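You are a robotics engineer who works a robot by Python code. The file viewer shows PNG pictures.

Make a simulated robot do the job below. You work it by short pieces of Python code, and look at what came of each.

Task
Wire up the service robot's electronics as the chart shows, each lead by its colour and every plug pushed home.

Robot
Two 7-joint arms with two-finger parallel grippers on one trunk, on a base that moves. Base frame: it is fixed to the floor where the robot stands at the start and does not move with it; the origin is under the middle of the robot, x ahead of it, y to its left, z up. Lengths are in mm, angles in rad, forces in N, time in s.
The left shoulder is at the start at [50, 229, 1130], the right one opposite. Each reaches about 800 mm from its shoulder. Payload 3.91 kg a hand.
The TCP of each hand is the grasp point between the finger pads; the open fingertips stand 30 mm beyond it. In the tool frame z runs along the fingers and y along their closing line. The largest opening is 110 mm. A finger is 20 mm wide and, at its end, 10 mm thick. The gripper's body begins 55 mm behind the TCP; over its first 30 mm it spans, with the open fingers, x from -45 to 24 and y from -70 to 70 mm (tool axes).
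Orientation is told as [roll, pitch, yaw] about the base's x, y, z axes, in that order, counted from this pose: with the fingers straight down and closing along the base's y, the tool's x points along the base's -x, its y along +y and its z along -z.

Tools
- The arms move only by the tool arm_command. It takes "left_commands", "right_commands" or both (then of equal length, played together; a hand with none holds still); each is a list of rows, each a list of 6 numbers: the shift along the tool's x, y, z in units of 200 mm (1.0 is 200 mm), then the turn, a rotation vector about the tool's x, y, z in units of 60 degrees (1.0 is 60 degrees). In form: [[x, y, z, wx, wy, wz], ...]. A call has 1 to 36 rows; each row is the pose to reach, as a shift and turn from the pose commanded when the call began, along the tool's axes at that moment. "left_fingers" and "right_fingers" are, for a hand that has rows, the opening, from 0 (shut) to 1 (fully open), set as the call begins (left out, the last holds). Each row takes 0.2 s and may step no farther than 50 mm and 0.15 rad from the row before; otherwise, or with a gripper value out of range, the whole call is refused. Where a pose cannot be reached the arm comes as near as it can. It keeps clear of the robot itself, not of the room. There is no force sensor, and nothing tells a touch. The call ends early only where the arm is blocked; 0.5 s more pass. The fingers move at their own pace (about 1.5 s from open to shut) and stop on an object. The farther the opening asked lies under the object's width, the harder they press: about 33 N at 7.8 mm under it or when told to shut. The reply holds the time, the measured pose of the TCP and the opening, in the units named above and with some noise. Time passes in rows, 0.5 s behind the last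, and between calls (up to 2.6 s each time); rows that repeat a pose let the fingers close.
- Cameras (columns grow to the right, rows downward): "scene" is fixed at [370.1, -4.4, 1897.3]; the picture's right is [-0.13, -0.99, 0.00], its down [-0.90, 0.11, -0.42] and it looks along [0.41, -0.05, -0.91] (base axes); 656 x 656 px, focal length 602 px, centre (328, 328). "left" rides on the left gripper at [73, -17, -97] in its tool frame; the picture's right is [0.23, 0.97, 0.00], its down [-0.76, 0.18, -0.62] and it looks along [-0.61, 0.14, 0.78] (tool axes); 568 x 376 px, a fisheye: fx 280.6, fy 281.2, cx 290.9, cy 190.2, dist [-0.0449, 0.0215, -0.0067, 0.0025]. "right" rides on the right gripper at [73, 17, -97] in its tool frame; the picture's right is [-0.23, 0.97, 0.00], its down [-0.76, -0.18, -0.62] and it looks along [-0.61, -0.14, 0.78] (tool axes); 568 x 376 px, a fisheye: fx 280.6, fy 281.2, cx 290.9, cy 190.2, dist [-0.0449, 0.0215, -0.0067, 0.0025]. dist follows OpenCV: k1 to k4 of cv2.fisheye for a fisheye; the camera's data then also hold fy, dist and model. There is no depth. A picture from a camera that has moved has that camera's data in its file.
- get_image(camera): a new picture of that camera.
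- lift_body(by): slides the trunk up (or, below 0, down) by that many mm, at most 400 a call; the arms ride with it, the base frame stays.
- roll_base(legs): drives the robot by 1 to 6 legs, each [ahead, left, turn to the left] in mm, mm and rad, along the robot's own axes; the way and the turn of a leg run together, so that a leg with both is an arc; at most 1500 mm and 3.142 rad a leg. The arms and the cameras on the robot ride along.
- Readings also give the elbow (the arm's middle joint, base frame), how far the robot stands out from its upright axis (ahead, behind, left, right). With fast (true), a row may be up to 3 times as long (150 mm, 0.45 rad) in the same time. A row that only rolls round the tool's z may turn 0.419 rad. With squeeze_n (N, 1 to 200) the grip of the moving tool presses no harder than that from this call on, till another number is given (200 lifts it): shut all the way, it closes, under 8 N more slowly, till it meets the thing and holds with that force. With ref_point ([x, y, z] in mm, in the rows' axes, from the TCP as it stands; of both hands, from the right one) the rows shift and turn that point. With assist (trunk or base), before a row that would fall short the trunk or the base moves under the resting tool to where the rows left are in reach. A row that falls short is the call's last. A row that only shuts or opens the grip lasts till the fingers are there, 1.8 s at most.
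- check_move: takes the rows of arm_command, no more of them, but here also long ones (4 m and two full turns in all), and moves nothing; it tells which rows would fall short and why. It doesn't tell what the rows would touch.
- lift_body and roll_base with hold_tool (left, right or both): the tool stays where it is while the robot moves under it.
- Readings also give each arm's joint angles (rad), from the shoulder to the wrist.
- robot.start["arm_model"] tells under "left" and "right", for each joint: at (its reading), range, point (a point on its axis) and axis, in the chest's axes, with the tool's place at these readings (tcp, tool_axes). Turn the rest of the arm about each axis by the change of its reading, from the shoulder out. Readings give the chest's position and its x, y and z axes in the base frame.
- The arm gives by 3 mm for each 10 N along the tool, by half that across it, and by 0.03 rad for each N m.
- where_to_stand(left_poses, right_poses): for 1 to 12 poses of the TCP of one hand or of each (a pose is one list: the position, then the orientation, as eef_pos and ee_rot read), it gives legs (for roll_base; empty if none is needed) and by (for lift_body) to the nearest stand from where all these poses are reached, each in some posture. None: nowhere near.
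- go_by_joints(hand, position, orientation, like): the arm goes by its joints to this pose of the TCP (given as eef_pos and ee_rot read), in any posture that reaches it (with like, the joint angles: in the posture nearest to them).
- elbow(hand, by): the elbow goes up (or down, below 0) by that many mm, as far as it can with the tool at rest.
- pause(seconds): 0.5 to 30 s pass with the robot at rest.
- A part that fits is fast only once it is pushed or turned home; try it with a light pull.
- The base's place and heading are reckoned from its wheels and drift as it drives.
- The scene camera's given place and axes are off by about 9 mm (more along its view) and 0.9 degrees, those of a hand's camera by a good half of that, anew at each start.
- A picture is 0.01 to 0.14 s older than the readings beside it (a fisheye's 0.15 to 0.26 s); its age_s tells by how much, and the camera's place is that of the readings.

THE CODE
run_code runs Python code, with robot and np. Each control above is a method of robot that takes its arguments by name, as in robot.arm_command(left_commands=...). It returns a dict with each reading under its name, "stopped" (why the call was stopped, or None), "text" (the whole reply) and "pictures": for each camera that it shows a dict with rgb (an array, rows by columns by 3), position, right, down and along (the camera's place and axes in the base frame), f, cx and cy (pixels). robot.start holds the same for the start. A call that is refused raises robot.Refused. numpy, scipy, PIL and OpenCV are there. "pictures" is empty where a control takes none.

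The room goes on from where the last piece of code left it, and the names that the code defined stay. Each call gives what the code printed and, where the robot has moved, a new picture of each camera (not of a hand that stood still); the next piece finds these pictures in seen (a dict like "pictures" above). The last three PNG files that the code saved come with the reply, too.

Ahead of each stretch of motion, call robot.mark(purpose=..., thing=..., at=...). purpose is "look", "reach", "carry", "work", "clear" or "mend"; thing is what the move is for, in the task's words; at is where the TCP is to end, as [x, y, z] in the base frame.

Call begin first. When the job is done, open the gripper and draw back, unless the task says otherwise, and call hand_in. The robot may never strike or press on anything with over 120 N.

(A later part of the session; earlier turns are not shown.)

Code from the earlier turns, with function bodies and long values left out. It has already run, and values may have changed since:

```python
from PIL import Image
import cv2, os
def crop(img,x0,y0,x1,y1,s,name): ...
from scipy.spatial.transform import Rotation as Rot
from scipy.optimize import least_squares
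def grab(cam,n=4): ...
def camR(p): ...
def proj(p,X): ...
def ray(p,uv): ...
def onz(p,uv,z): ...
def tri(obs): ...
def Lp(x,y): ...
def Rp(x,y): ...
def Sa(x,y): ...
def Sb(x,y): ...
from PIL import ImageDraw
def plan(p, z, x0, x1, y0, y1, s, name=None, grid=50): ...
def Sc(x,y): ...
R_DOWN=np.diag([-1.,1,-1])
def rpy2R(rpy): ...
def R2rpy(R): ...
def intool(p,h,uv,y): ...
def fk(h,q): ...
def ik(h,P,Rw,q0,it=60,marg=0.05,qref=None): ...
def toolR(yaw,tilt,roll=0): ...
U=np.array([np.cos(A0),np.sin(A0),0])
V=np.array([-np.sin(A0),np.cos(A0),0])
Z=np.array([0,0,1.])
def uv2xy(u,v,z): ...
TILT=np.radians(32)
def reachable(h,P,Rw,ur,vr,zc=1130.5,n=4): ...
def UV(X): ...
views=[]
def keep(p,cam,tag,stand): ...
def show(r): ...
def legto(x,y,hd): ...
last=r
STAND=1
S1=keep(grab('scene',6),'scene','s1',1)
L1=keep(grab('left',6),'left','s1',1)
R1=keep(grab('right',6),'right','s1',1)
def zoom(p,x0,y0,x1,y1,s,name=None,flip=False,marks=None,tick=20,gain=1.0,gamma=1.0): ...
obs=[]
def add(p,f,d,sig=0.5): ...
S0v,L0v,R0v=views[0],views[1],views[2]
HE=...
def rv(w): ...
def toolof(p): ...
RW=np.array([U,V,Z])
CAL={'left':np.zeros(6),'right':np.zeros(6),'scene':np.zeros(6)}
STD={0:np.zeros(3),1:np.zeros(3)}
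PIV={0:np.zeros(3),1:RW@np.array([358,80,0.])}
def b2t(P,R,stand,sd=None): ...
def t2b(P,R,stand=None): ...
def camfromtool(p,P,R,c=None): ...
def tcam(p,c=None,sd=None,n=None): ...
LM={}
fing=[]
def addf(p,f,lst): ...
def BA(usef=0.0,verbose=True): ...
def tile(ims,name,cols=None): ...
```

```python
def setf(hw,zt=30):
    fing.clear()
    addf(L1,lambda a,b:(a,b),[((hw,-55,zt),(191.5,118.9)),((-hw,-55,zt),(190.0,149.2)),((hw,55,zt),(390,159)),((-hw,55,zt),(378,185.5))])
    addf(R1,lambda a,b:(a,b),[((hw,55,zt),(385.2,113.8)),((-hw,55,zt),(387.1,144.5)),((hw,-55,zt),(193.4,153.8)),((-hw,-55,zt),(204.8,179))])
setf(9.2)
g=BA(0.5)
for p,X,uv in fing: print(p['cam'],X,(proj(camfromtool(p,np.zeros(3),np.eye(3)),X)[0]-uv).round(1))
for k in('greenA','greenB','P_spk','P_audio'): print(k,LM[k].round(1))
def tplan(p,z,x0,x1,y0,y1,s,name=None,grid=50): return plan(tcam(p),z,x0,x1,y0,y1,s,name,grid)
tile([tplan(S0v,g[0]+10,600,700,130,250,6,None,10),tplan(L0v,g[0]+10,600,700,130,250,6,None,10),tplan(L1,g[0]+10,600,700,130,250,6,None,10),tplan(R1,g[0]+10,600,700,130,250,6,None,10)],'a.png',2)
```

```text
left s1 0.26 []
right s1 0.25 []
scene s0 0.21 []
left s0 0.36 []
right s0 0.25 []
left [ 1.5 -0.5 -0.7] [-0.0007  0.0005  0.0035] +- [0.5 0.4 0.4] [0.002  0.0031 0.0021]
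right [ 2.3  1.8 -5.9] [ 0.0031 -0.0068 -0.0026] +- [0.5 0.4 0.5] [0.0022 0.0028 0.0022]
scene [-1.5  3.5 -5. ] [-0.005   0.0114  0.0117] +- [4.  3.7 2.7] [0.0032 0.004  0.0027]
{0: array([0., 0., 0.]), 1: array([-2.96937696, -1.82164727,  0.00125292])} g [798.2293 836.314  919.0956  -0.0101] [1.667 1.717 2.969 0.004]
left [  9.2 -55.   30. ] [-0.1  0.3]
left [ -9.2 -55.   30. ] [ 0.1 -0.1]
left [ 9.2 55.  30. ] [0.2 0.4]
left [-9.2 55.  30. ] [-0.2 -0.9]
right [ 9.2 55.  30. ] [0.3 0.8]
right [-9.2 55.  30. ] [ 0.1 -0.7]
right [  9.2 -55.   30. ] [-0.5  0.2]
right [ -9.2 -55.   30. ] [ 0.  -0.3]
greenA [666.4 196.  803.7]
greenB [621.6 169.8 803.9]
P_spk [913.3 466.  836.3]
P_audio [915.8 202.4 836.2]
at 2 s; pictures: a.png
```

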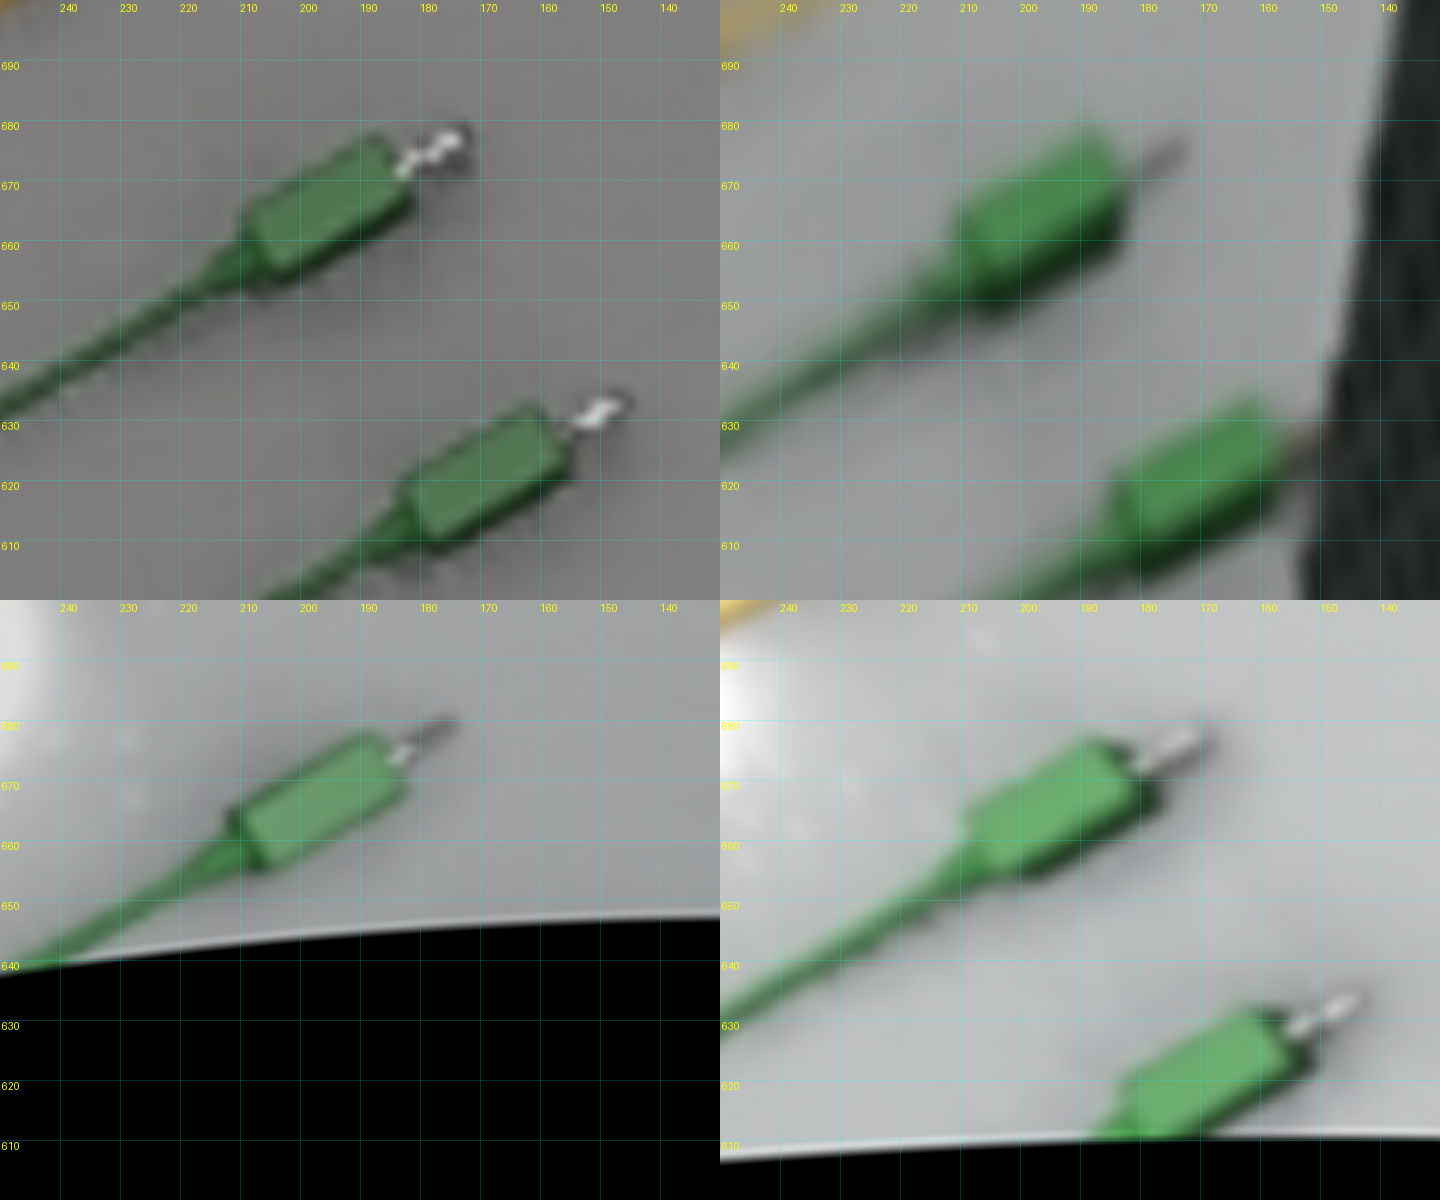

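```python
ZT=g[0]
def pose6(P,R):
    e=Rot.from_matrix(R@R_DOWN.T).as_euler('ZXY'); return np.r_[P,e[0],-e[2],e[1]]   # u,v,z,yaw,tilt,roll
def PR(x): return np.array(x[:3],float),toolR(x[3],x[4],x[5])
def measT(r,h):
    return b2t(np.array(r[h+'_eef_pos']),rpy2R(r[h+'_ee_rot']),STAND)
cur={}
def sync(r,h):
    x=pose6(*measT(r,h)); pc=r.get('pictures',{}).get(h)
    if pc is not None:
        q=dict(pc);q['cam']=h; x2=pose6(*b2t(*toolof(q),STAND)); x=(x+x2)/2
    return x
for h in('left','right'): cur[h]=sync(last,h); print(h,cur[h].round(3))
def dense(wps,blend=0.45):
    W=np.array(wps,float); pts=[W[0]]
    for i in range(1,len(W)-1):
        a=W[i]+(W[i-1]-W[i])*(1.0 if i==1 and blend>.4 else blend)*.98; b=W[i]+(W[i+1]-W[i])*(1.0 if i==len(W)-2 and blend>.4 else blend)*.98
        for t in np.linspace(0,1,30): pts.append((1-t)**2*a+2*t*(1-t)*W[i]+t*t*b)
    pts.append(W[-1]); return np.array(pts)
def traj(wps,v=36,w=.115,blend=.45,ease=True):
    D=dense(wps,blend); d=np.diff(D,axis=0)
    s=np.r_[0,np.cumsum(np.maximum(np.linalg.norm(d[:,:3],axis=1)/v,np.linalg.norm(d[:,3:],axis=1)/w)+1e-9)]
    L=s[-1]
    if ease:
        n=1
        while True:
            sp=np.minimum(1,np.minimum((np.arange(n)+1)*.4,(n-np.arange(n))*.3))
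            if sp.sum()>=L: break
            n+=1
    else: sp=np.ones(max(1,int(np.ceil(L-1e-6))))
    ss=np.cumsum(sp)/sp.sum()*L
    return np.array([[np.interp(t,s,D[:,k]) for k in range(6)] for t in ss])
def rows_of(x0,T):
    P0,R0=PR(x0); out=[]
    for x in T:
        P,R=PR(x); out.append([float(a) for a in np.r_[R0.T@(P-P0)/200,Rot.from_matrix(R0.T@R).as_rotvec()/(np.pi/3)]])
    return out
def check(h,wps,x0=None,**k):
    x0=cur[h] if x0 is None else x0
    T=traj([x0]+list(wps),**k)
    if len(T)>36: T=T[np.linspace(0,len(T)-1,36).round().astype(int)]
    r=robot.check_move(**{h+'_commands':rows_of(cur[h],T)}); print(len(T),'rows:',r['text']); return r
def mark(purpose,thing,x):
    P,_=t2b(np.array(x[:3],float),np.eye(3)); robot.mark(purpose=purpose,thing=thing,at=[float(round(a,1)) for a in P])
log=[]
def run(h,T,op=None,sq=None,trust=0.0,quiet=False):
    global last
    kw={h+'_commands':rows_of(cur[h],T)}
    if op is not None: kw[h+'_fingers']=float(op/110)
    if sq is not None: kw['squeeze_n']=sq
    r=robot.arm_command(**kw); last=r
    m=sync(r,h); e=m-T[-1]; e[3]=(e[3]+np.pi)%(2*np.pi)-np.pi
    cur[h]=T[-1]+(1-trust)*e
    log.append((h,T[-1].copy(),m,r[h+'_joint angles'],r[h+'_gripper_width'],r['time_s']))
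    if not quiet or r['stopped']: print(h,len(T),'rows; stopped',r['stopped'],'| at',m[:3].round(1),m[3:].round(3),'| err',e[:3].round(1),e[3:].round(3),'| w',r[h+'_gripper_width'],'| q',r[h+'_joint angles'],'t',r['time_s'])
    if r['stopped']: print(r['text'])
    return r
def go(h,wps,op=None,sq=None,trust=0.0,hold=0,**k):
    T=traj([cur[h]]+list(wps),**k)
    if hold: T=np.vstack([T]+[T[-1:]]*hold)
    return run(h,T,op,sq,trust)
def snap(h,tag,n=5): return keep(grab(h,n),h,tag,STAND)
def grasp6(c,yaw,Lb,tilt=TILT,clr=1.5,front=4.0):
    # TCP so that the pad's lowest corner is clr above the table and its foremost corner 'front' behind the body's front face
    fwd=30*np.sin(tilt)+10*np.cos(tilt); dn=30*np.cos(tilt)+10*np.sin(tilt)
    b=Lb/2-front-fwd
    return np.array([c[0]+b*np.cos(yaw),c[1]+b*np.sin(yaw),ZT+clr+dn,yaw,tilt,0])
def up(x,dz,back=0):
    y=np.array(x,float); y[2]+=dz; y[0]-=back*np.cos(x[3]); y[1]-=back*np.sin(x[3]); return y
G=grasp6(LM['greenA'],np.radians(-61),27); print(G)
check('left',[up(G,110,30),up(G,45,12)])
check('left',[up(G,110,30),up(G,45,12),G,up(G,70),[850,466,900,0,TILT,0],[890,466,864,0,TILT,0]],blend=.1)
```

```text
left [ 708.252  318.755 1096.1     -0.003    0.001    0.   ]
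right [ 668.766  -64.714 1104.9     -0.004    0.      -0.001]
[659.18639786 208.96625011 830.46991303  -1.06465084   0.55850536   0.        ]
13 rows: every row is in reach
28 rows: every row is in reach
at 2 s; pictures: scene
```

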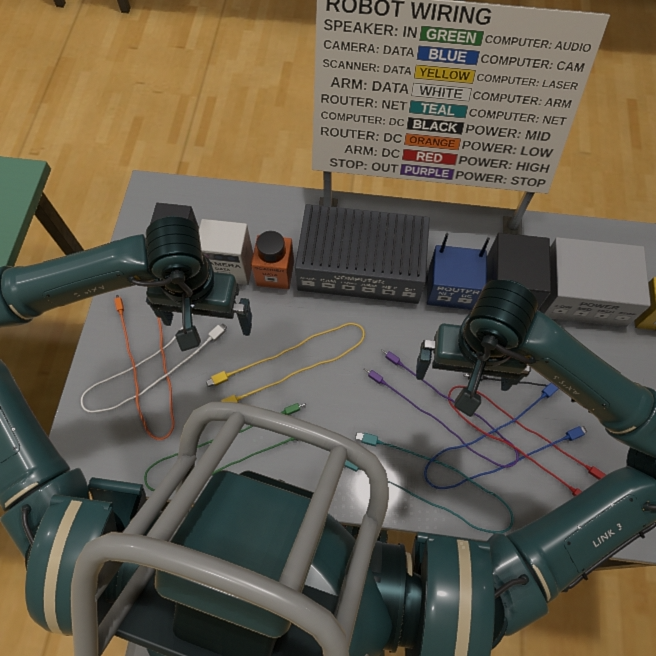

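```python
mark('reach','green lead, first plug',G)
go('left',[up(G,110,25),up(G,35,8)],op=34)
L2=snap('left','g1pre')
zoom(L2,0,0,568,290,2.7,'a.png',True)
zoom(L2,230,50,350,170,8,'b.png',True,tick=10)
```

```text
left 14 rows; stopped None | at [656.  214.8 865.9] [-1.062  0.56   0.002] | err [ 0.7 -1.2  0.4] [0.003 0.001 0.002] | w 33.5 | q [1.337, 0.792, -1.765, 2.353, -2.283, 0.972, -2.473] t 5.6
at 6 s; pictures: scene, left, a.png, b.png
```

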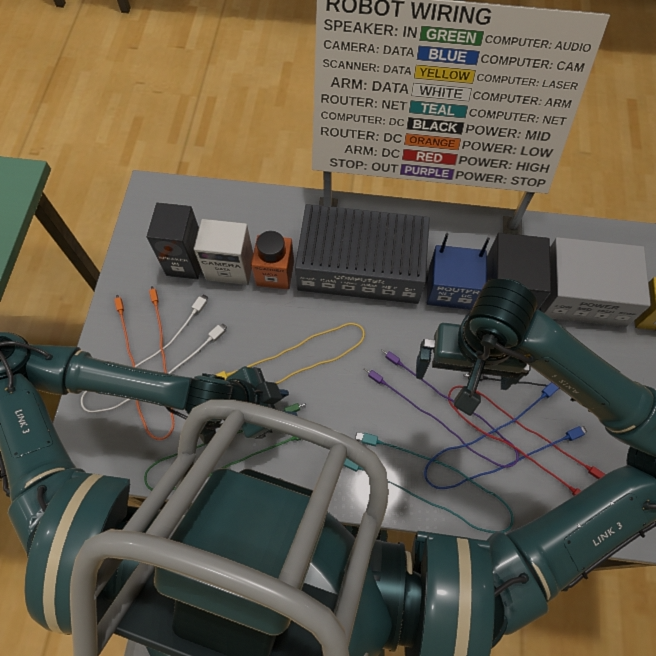

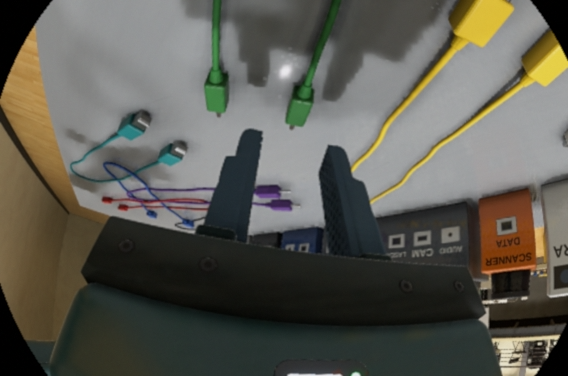

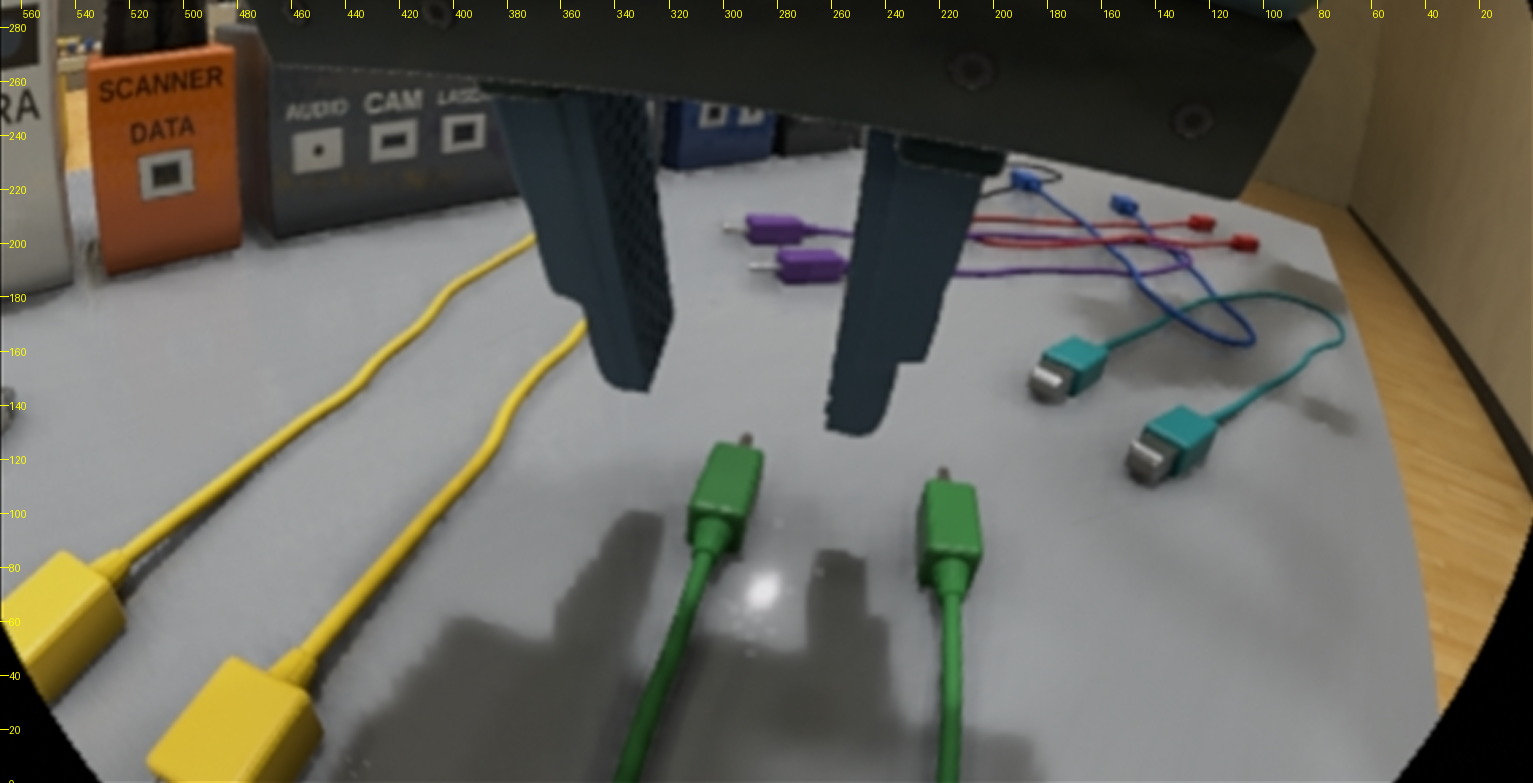

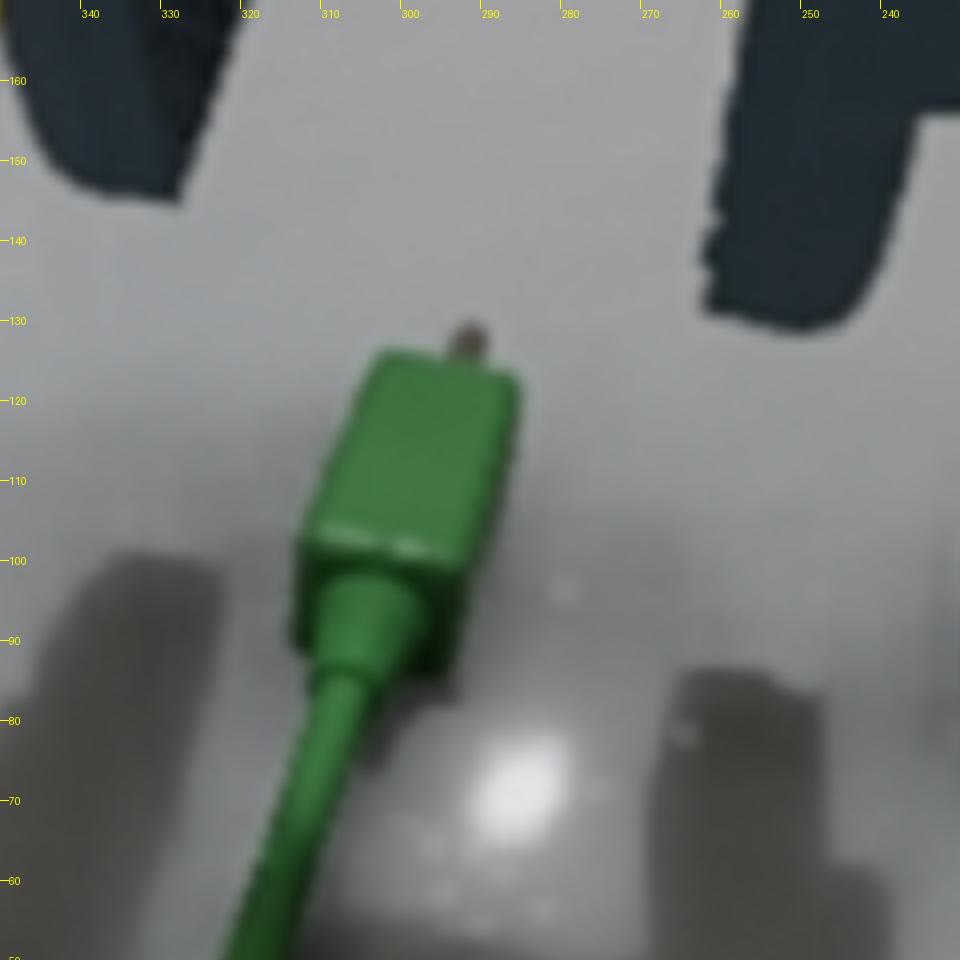

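```python
add(L2,lambda a,b:(568-a/2.7,290-b/2.7),dict(P_scan=(166.5,174),P_audio=(318,150),P_ccam=(393.5,140.5),P_laser=(463.5,133),P_rnet=(713,112),C_scanL=(108,275),C_scanR=(241,245),C_compL=(274,238),C_routL=(676,169),C_routR=(770,158),C_armR=(848,150),
  purA=(775,229),purB=(811,266),blueA=(1025,181),blueB=(1123,204),redA=(1202,223),redB=(1244,243),tealA=(1076,365),tealB=(1180,440),greenA=(725,497),greenB=(950,532),x2=(1213,299),x1=(1174,316)),0.6)
addf(L2,lambda a,b:(350-a/8,170-b/8),[((9.2,17,30),(181,207)),((9.2,-17,30),(703,315))])
g=BA(0.5)
for p,X,uv in fing: print(p['cam'],X,(proj(camfromtool(p,np.zeros(3),np.eye(3)),X)[0]-uv).round(1))
for k in LM:
    if k[0] in 'Pg': print(k,LM[k].round(1))
def face(pc,v0,v1,z0,z1,s,name=None,du=0,grid=10,gamma=1):
    H=int((z1-z0)*s);W=int((v1-v0)*s); jj,ii=np.meshgrid(np.arange(W),np.arange(H))
    vv=v1-(jj.ravel()+.5)/s
    X=np.c_[g[2]+g[3]*vv+du,vv,z1-(ii.ravel()+.5)/s]; uv=proj(pc,X).astype(np.float32)
    out=cv2.remap(pc['rgb'],uv[:,0].reshape(H,W),uv[:,1].reshape(H,W),cv2.INTER_CUBIC)
    out=(255*(out/255.)**gamma).astype(np.uint8)
    im=Image.fromarray(out); d=ImageDraw.Draw(im,'RGBA')
    if grid:
        for z in np.arange(np.ceil(z0/grid)*grid,z1,grid): d.line([(0,(z1-z)*s),(W,(z1-z)*s)],fill=(0,255,255,40)); d.text((2,(z1-z)*s),'%d'%z,fill=(255,255,0))
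        for y in np.arange(np.ceil(v0/grid)*grid,v1,grid): d.line([((v1-y)*s,0),((v1-y)*s,H)],fill=(0,255,255,40)); d.text(((v1-y)*s,2),'%d'%y,fill=(255,255,0))
    if name: im.save(name)
    return im
face(tcam(L2),100,320,790,880,7,'a.png',du=-1)
tplan(L2,g[0]+11,600,700,130,250,9,'b.png',10)
```

```text
left s1 0.28 []
right s1 0.26 []
scene s0 0.22 []
left s0 0.35 []
right s0 0.25 []
left g1pre 0.65 [('x2', array([-4. , -0.5]))]
left [ 1.9 -0.6 -0.5] [-0.0016 -0.0029  0.0038] +- [0.3 0.3 0.4] [0.0016 0.002  0.0019]
right [ 2.3  2.  -5.7] [ 0.0037 -0.0084 -0.0016] +- [0.4 0.4 0.4] [0.0021 0.0025 0.0021]
scene [-1.9  3.3 -4. ] [-0.0046  0.01    0.0108] +- [3.8 3.6 2.3] [0.003  0.0037 0.0027]
{0: array([0., 0., 0.]), 1: array([-2.56775364, -1.35461148,  0.00123813])} g [797.1984 835.5816 921.4441  -0.0088] [0.972 1.017 2.1   0.004]
left [  9.2 -55.   30. ] [-0.1  0.2]
left [ -9.2 -55.   30. ] [ 0.1 -0.2]
left [ 9.2 55.  30. ] [0.2 0.2]
left [-9.2 55.  30. ] [-0.2 -1.1]
right [ 9.2 55.  30. ] [0.4 0.7]
right [-9.2 55.  30. ] [ 0.2 -0.8]
right [  9.2 -55.   30. ] [-0.5  0.3]
right [ -9.2 -55.   30. ] [-0.  -0.3]
left [ 9.2 17.  30. ] [-0.4 -0. ]
left [  9.2 -17.   30. ] [0.7 0.4]
P_adata [ 922.  -183.5  835.8]
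P_adc [ 923.  -224.3  835.8]
P_audio [918.2 202.3 835.6]
P_cam [917.1 372.1 835.6]
P_carm [920.3  81.6 835.6]
P_ccam [919.  161.8 835.4]
P_cdc [920.9   1.6 835.5]
P_cnet [920.3  41.8 835.5]
P_high [ 924.1 -374.2  835.6]
P_laser [919.7 121.7 835.3]
P_low [ 923.5 -294.3  835.7]
P_mid [ 923.7 -334.4  835.7]
P_rdc [ 922.1 -108.2  835.6]
P_rnet [921.1 -68.3 835.5]
P_scan [917.9 277.1 835.6]
P_spk [916.2 466.8 835.5]
P_stop [ 924.9 -414.2  835.6]
greenA [668.8 196.6 802.4]
greenB [623.6 170.  803. ]
at 6 s; pictures: a.png, b.png
```

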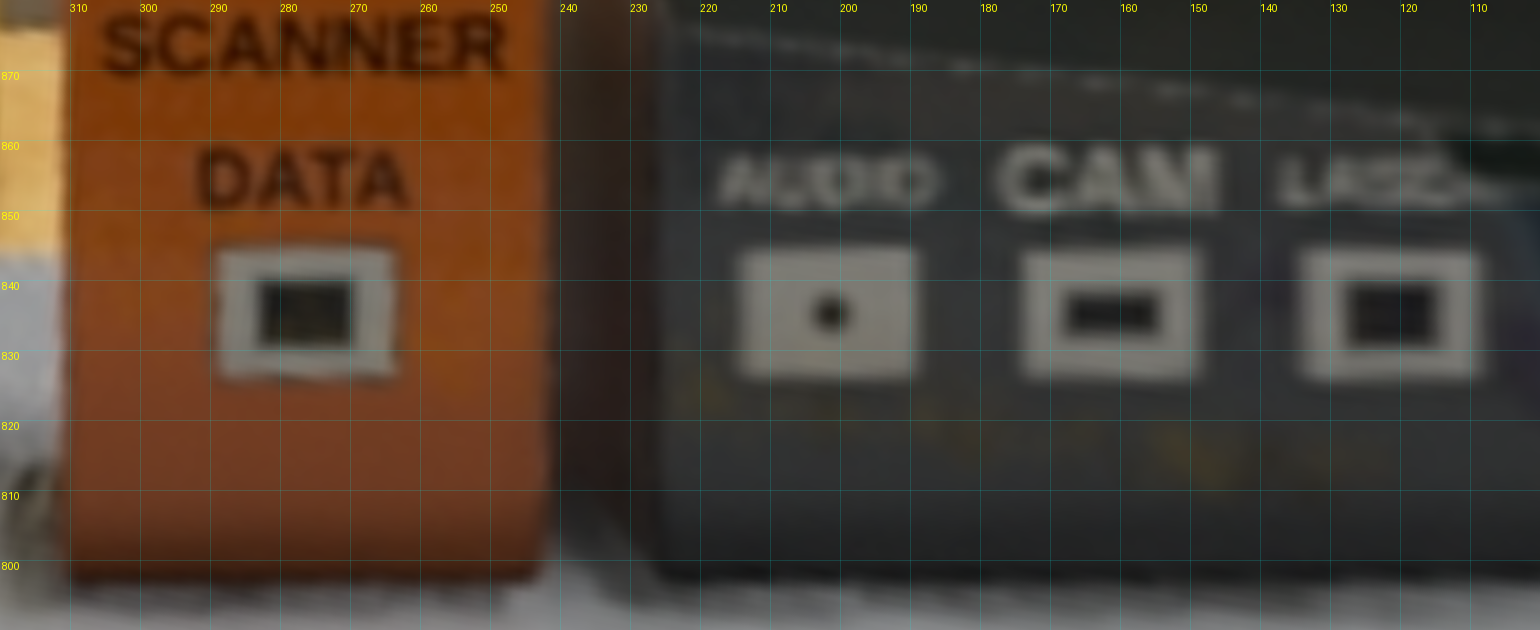

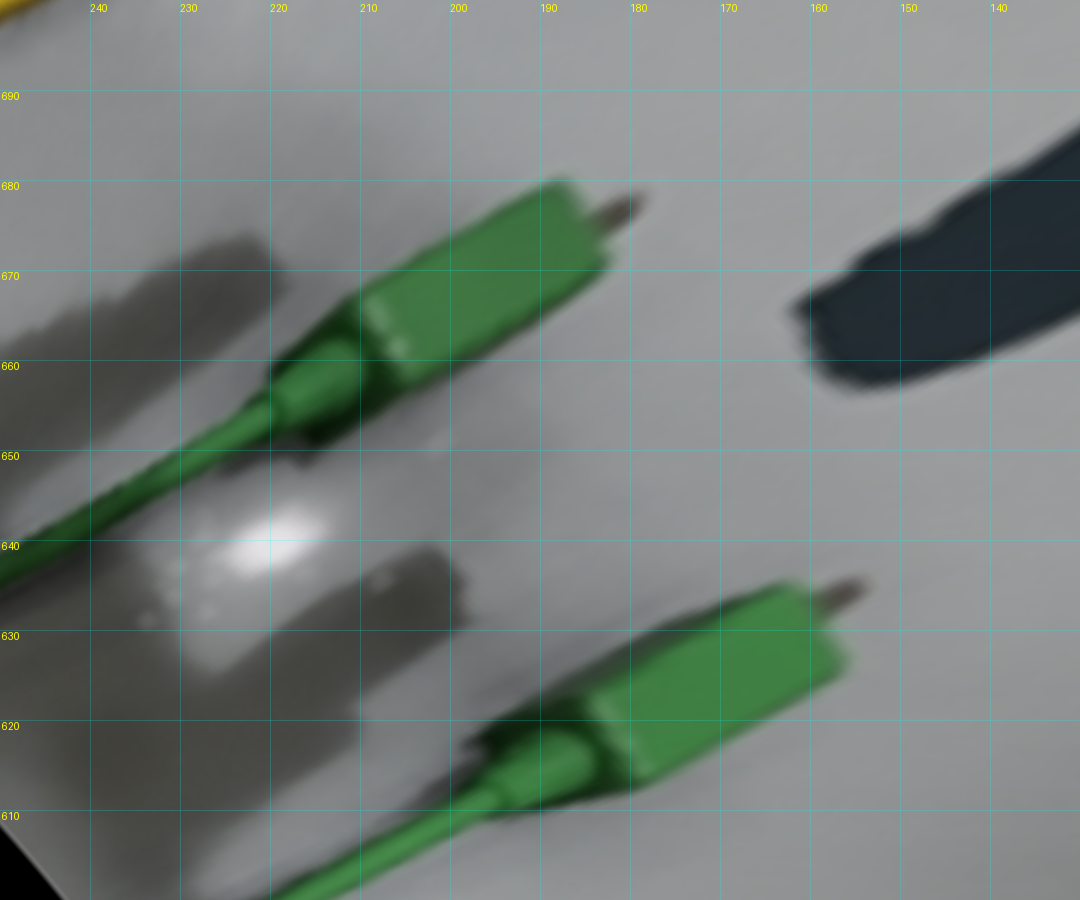

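```python
ZT=g[0]
def vpose(p):
    P,R=b2t(*toolof(p),p['stand']); n=p.get('n',np.zeros(6)); return pose6(P+n[:3],rv(n[3:])@R)
print(vpose(L2).round(3),cur['left'].round(3))
cur['left']=vpose(L2)
G=grasp6((668.4,196.1),np.radians(-59),26); print(G)
go('left',[G],v=22,trust=.5)
def grip(h,op,sq=None):
    return run(h,np.array([cur[h]]),op,sq,trust=.7)
grip('left',0)
L3=snap('left','g1grasp')
zoom(L3,0,0,568,290,2.7,'a.png',True)
zoom(L3,240,100,350,210,9,'b.png',True,tick=10,gamma=.8)
```

```text
[655.722 216.05  864.837  -1.063   0.559   0.   ] [655.976 214.758 865.9    -1.062   0.56    0.002]
[660.47971415 209.28156923 829.43899669  -1.02974426   0.55850536   0.        ]
left 4 rows; stopped None | at [660.  209.9 831.5] [-1.034  0.56   0.002] | err [-0.5  0.7  2.1] [-0.004  0.001  0.002] | w 33.5 | q [1.246, 0.749, -1.791, 2.279, -2.403, 0.951, -2.431] t 6.7
left 1 rows; stopped None | at [660.1 209.6 830.1] [-1.035  0.56   0.   ] | err [-0.1 -0.1 -0.4] [-0.003  0.001 -0.001] | w 11.9 | q [1.246, 0.75, -1.792, 2.281, -2.403, 0.949, -2.431] t 7.4
at 7 s; pictures: scene, left, a.png, b.png
```

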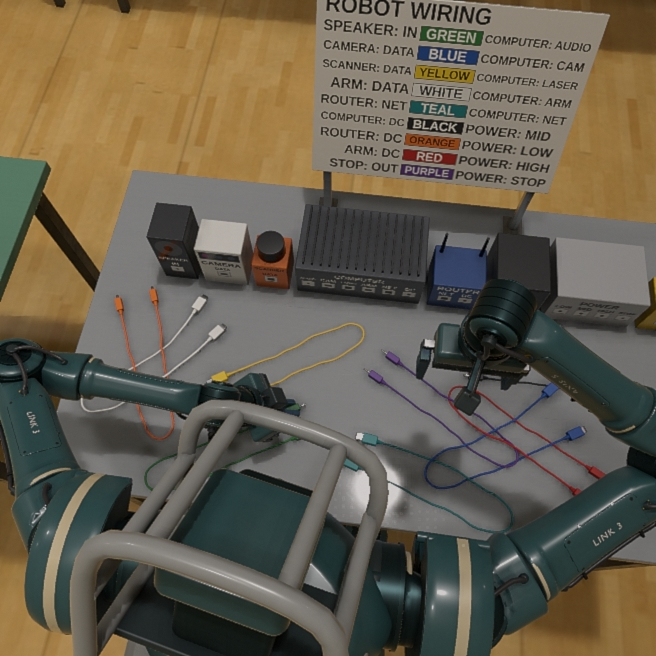

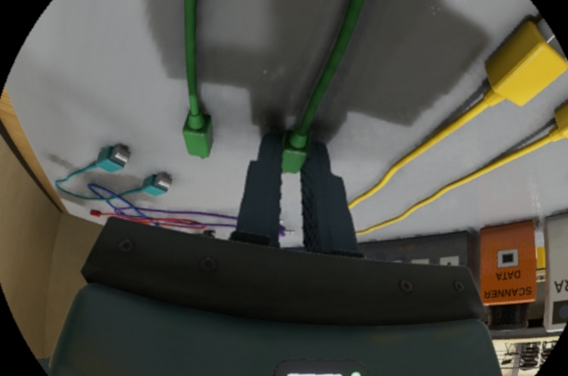

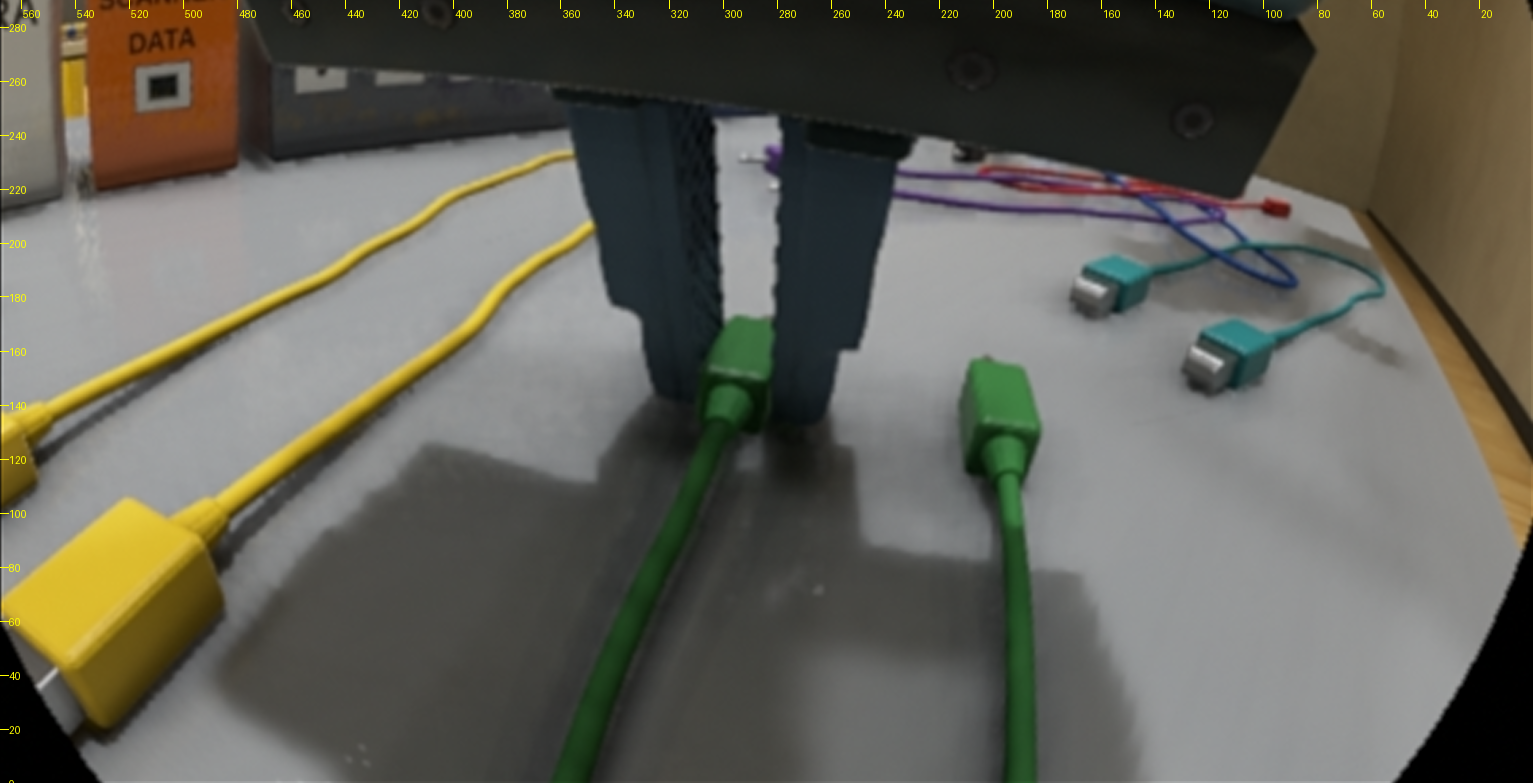

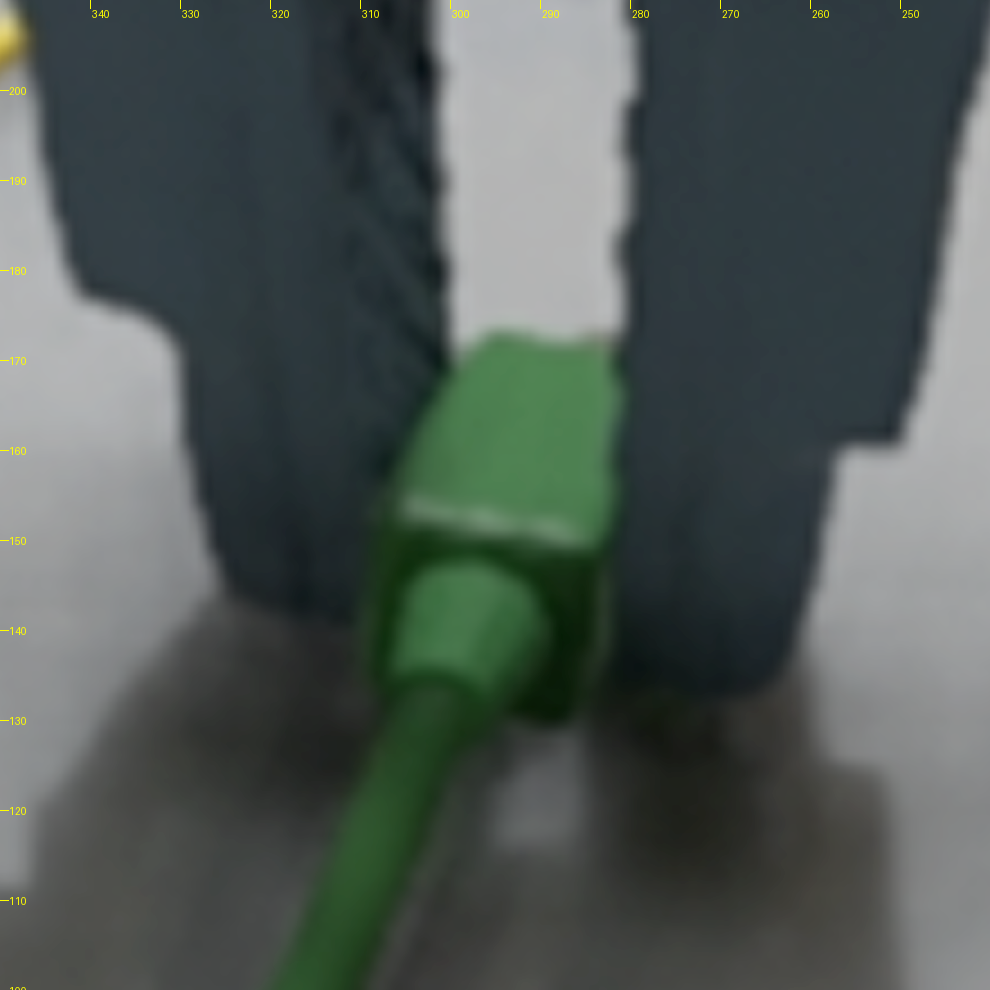

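```python
from scipy.ndimage import map_coordinates,gaussian_filter1d
PORTS=['spk','cam','scan','audio','ccam','laser','carm','cnet','cdc','rnet','rdc','adata','adc','low','mid','high','stop']
def samp(img,uv):
    uv=np.asarray(uv); sh=uv.shape[:-1]; uv=uv.reshape(-1,2).astype(np.float32)
    n=len(uv); pad=(-n)%1000; uv=np.vstack([uv,np.zeros((pad,2),np.float32)]).reshape(-1,1000,2)
    o=cv2.remap(img.astype(np.float32),uv[...,0],uv[...,1],cv2.INTER_CUBIC)
    return o.reshape(-1,*img.shape[2:])[:n].reshape(*sh,*img.shape[2:])
def ppatch(pc,X0,hw=19,hh=14,s=8):
    dv=-np.arange(-hw*s,hw*s+1)/s; dz=-np.arange(-hh*s,hh*s+1)/s
    DV,DZ=np.meshgrid(dv,dz); X=X0+np.stack([g[3]*DV,DV,DZ],-1)
    uv=proj(pc,X.reshape(-1,3)).reshape(*DV.shape,2); return samp(pc['rgb'],uv),dv,dz
def edgepos(t,prof,t0,win,sign):
    # position of the edge near t0; sign=+1: brighter toward larger t
    o=np.argsort(t);t=t[o];prof=prof[o]; d=np.gradient(gaussian_filter1d(prof,2),t)*sign
    m=np.abs(t-t0)<win; i=np.argmax(np.where(m,d,-1e9)); a=b=i
    while a>0 and d[a-1]>.5*d[i]: a-=1
    while b<len(t)-1 and d[b+1]>.5*d[i]: b+=1
    w=d[a:b+1]-.5*d[i]; return (t[a:b+1]*w).sum()/w.sum(),d[i]
PW,PH=12.5,9.3
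HOLE=dict(spk=(2.3,2.3),audio=(2.3,2.3),cam=(6.6,2.9),ccam=(6.6,2.9),scan=(6.6,4.8),laser=(6.6,4.8))
def plate(pc,k,win=3.0,hole=False):
    X0=LM['P_'+k].copy()
    for it in range(3):
        P,dv,dz=ppatch(pc,X0); I=P[...,2] if k=='scan' else (P[...,0] if k in('rnet','rdc') else P.mean(-1))
        hw,hh,sg=(PW,PH,1) if not hole else (*HOLE[k],-1)
        f=.7
        pv=I[np.abs(dz)<hh*f].mean(0); pz=I[:,np.abs(dv)<hw*f].mean(1)
        l,sl=edgepos(dv,pv,hw,win,-sg);r_,sr=edgepos(dv,pv,-hw,win,sg);t,s_t=edgepos(dz,pz,hh,win,-sg);b,sb=edgepos(dz,pz,-hh,win,sg)
        d=np.array([g[3]*(l+r_)/2,(l+r_)/2,(t+b)/2]); X0=X0+d; win=1.8
    return X0,(l-r_,t-b),min(sl,sr,s_t,sb)
def autoports(p,ks,sig=.15,show=None,win=3.0):
    pc=tcam(p); ims=[]
    for k in ks:
        hole=k.endswith('*'); k=k.rstrip('*')
        X,sz,s=plate(pc,k,win,hole); uv=proj(pc,X)[0]
        print(p['tag'],k,'off',(X-LM['P_'+k])[1:].round(2),'size',np.round(sz,2),'str %.0f'%s)
        obs[:]=[o for o in obs if not(o[0] is p and o[1]=='P_'+k)]; obs.append((p,'P_'+k,uv,sig))
        P,dv,dz=ppatch(pc,X); im=Image.fromarray(np.clip(P,0,255).astype(np.uint8)); d=ImageDraw.Draw(im)
        d.rectangle([152-sz[0]*4,112-sz[1]*4,152+sz[0]*4,112+sz[1]*4],outline=(255,0,0)); d.text((2,2),k); ims.append(im)
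    if show: tile(ims,show,5)
autoports(L2,['scan','audio','ccam','laser','scan*','audio*','ccam*','laser*'],show='a.png')
autoports(L2,['scan','audio','ccam','laser'])
autoports(L3,['scan'])
autoports(L1,['spk','cam*','scan','audio','cnet','cdc','rnet','rdc'],.2,show='b.png')
autoports(R1,['scan','cnet','cdc','rnet','rdc','adata','adc'],.2,show='c.png')
```

```text
g1pre scan off [-0.8  -0.11] size [24.9  18.23] str 29
g1pre audio off [-0.61 -0.16] size [25.01 18.52] str 20
g1pre ccam off [-0.64 -0.28] size [25.19 18.23] str 20
g1pre laser off [-0.6  -0.25] size [25.15 18.36] str 19
g1pre scan off [-0.76 -0.38] size [13.34  9.36] str 31
g1pre audio off [-0.91 -0.3 ] size [4.36 4.24] str 26
g1pre ccam off [-0.62 -0.26] size [13.4   5.77] str 27
g1pre laser off [-0.74 -0.22] size [13.11  9.21] str 26
g1pre scan off [-0.8  -0.11] size [24.9  18.23] str 29
g1pre audio off [-0.61 -0.16] size [25.01 18.52] str 20
g1pre ccam off [-0.64 -0.28] size [25.19 18.23] str 20
g1pre laser off [-0.6  -0.25] size [25.15 18.36] str 19
g1grasp scan off [0.18 1.79] size [24.95 18.18] str 31
s1 spk off [ 0.19 -1.05] size [24.9 18.4] str 12
s1 cam off [-0.31 -1.3 ] size [13.67  6.24] str 13
s1 scan off [-0.21 -0.72] size [24.72 19.97] str 8
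s1 audio off [-0.14  0.02] size [25.2  18.87] str 12
s1 cnet off [-0.78 -1.25] size [26.36 19.5 ] str 7
s1 cdc off [-0.72 -1.24] size [25.35 18.79] str 8
s1 rnet off [-0.35 -0.59] size [26.94 19.26] str 8
s1 rdc off [-1.35 -1.52] size [25.71 18.61] str 9
s1 scan off [ 0.63 -1.08] size [26.35 21.1 ] str 9
s1 cnet off [ 0.07 -1.09] size [25.48 19.65] str 11
s1 cdc off [ 0.06 -1.21] size [25.25 18.7 ] str 13
s1 rnet off [-0.17 -0.51] size [25.9  19.71] str 11
s1 rdc off [-0.46 -1.28] size [25.35 18.9 ] str 13
s1 adata off [-0.4  -0.15] size [26.31 19.21] str 13
s1 adc off [-0.48 -0.76] size [25.77 18.8 ] str 12
at 7 s; pictures: a.png, b.png, c.png
```

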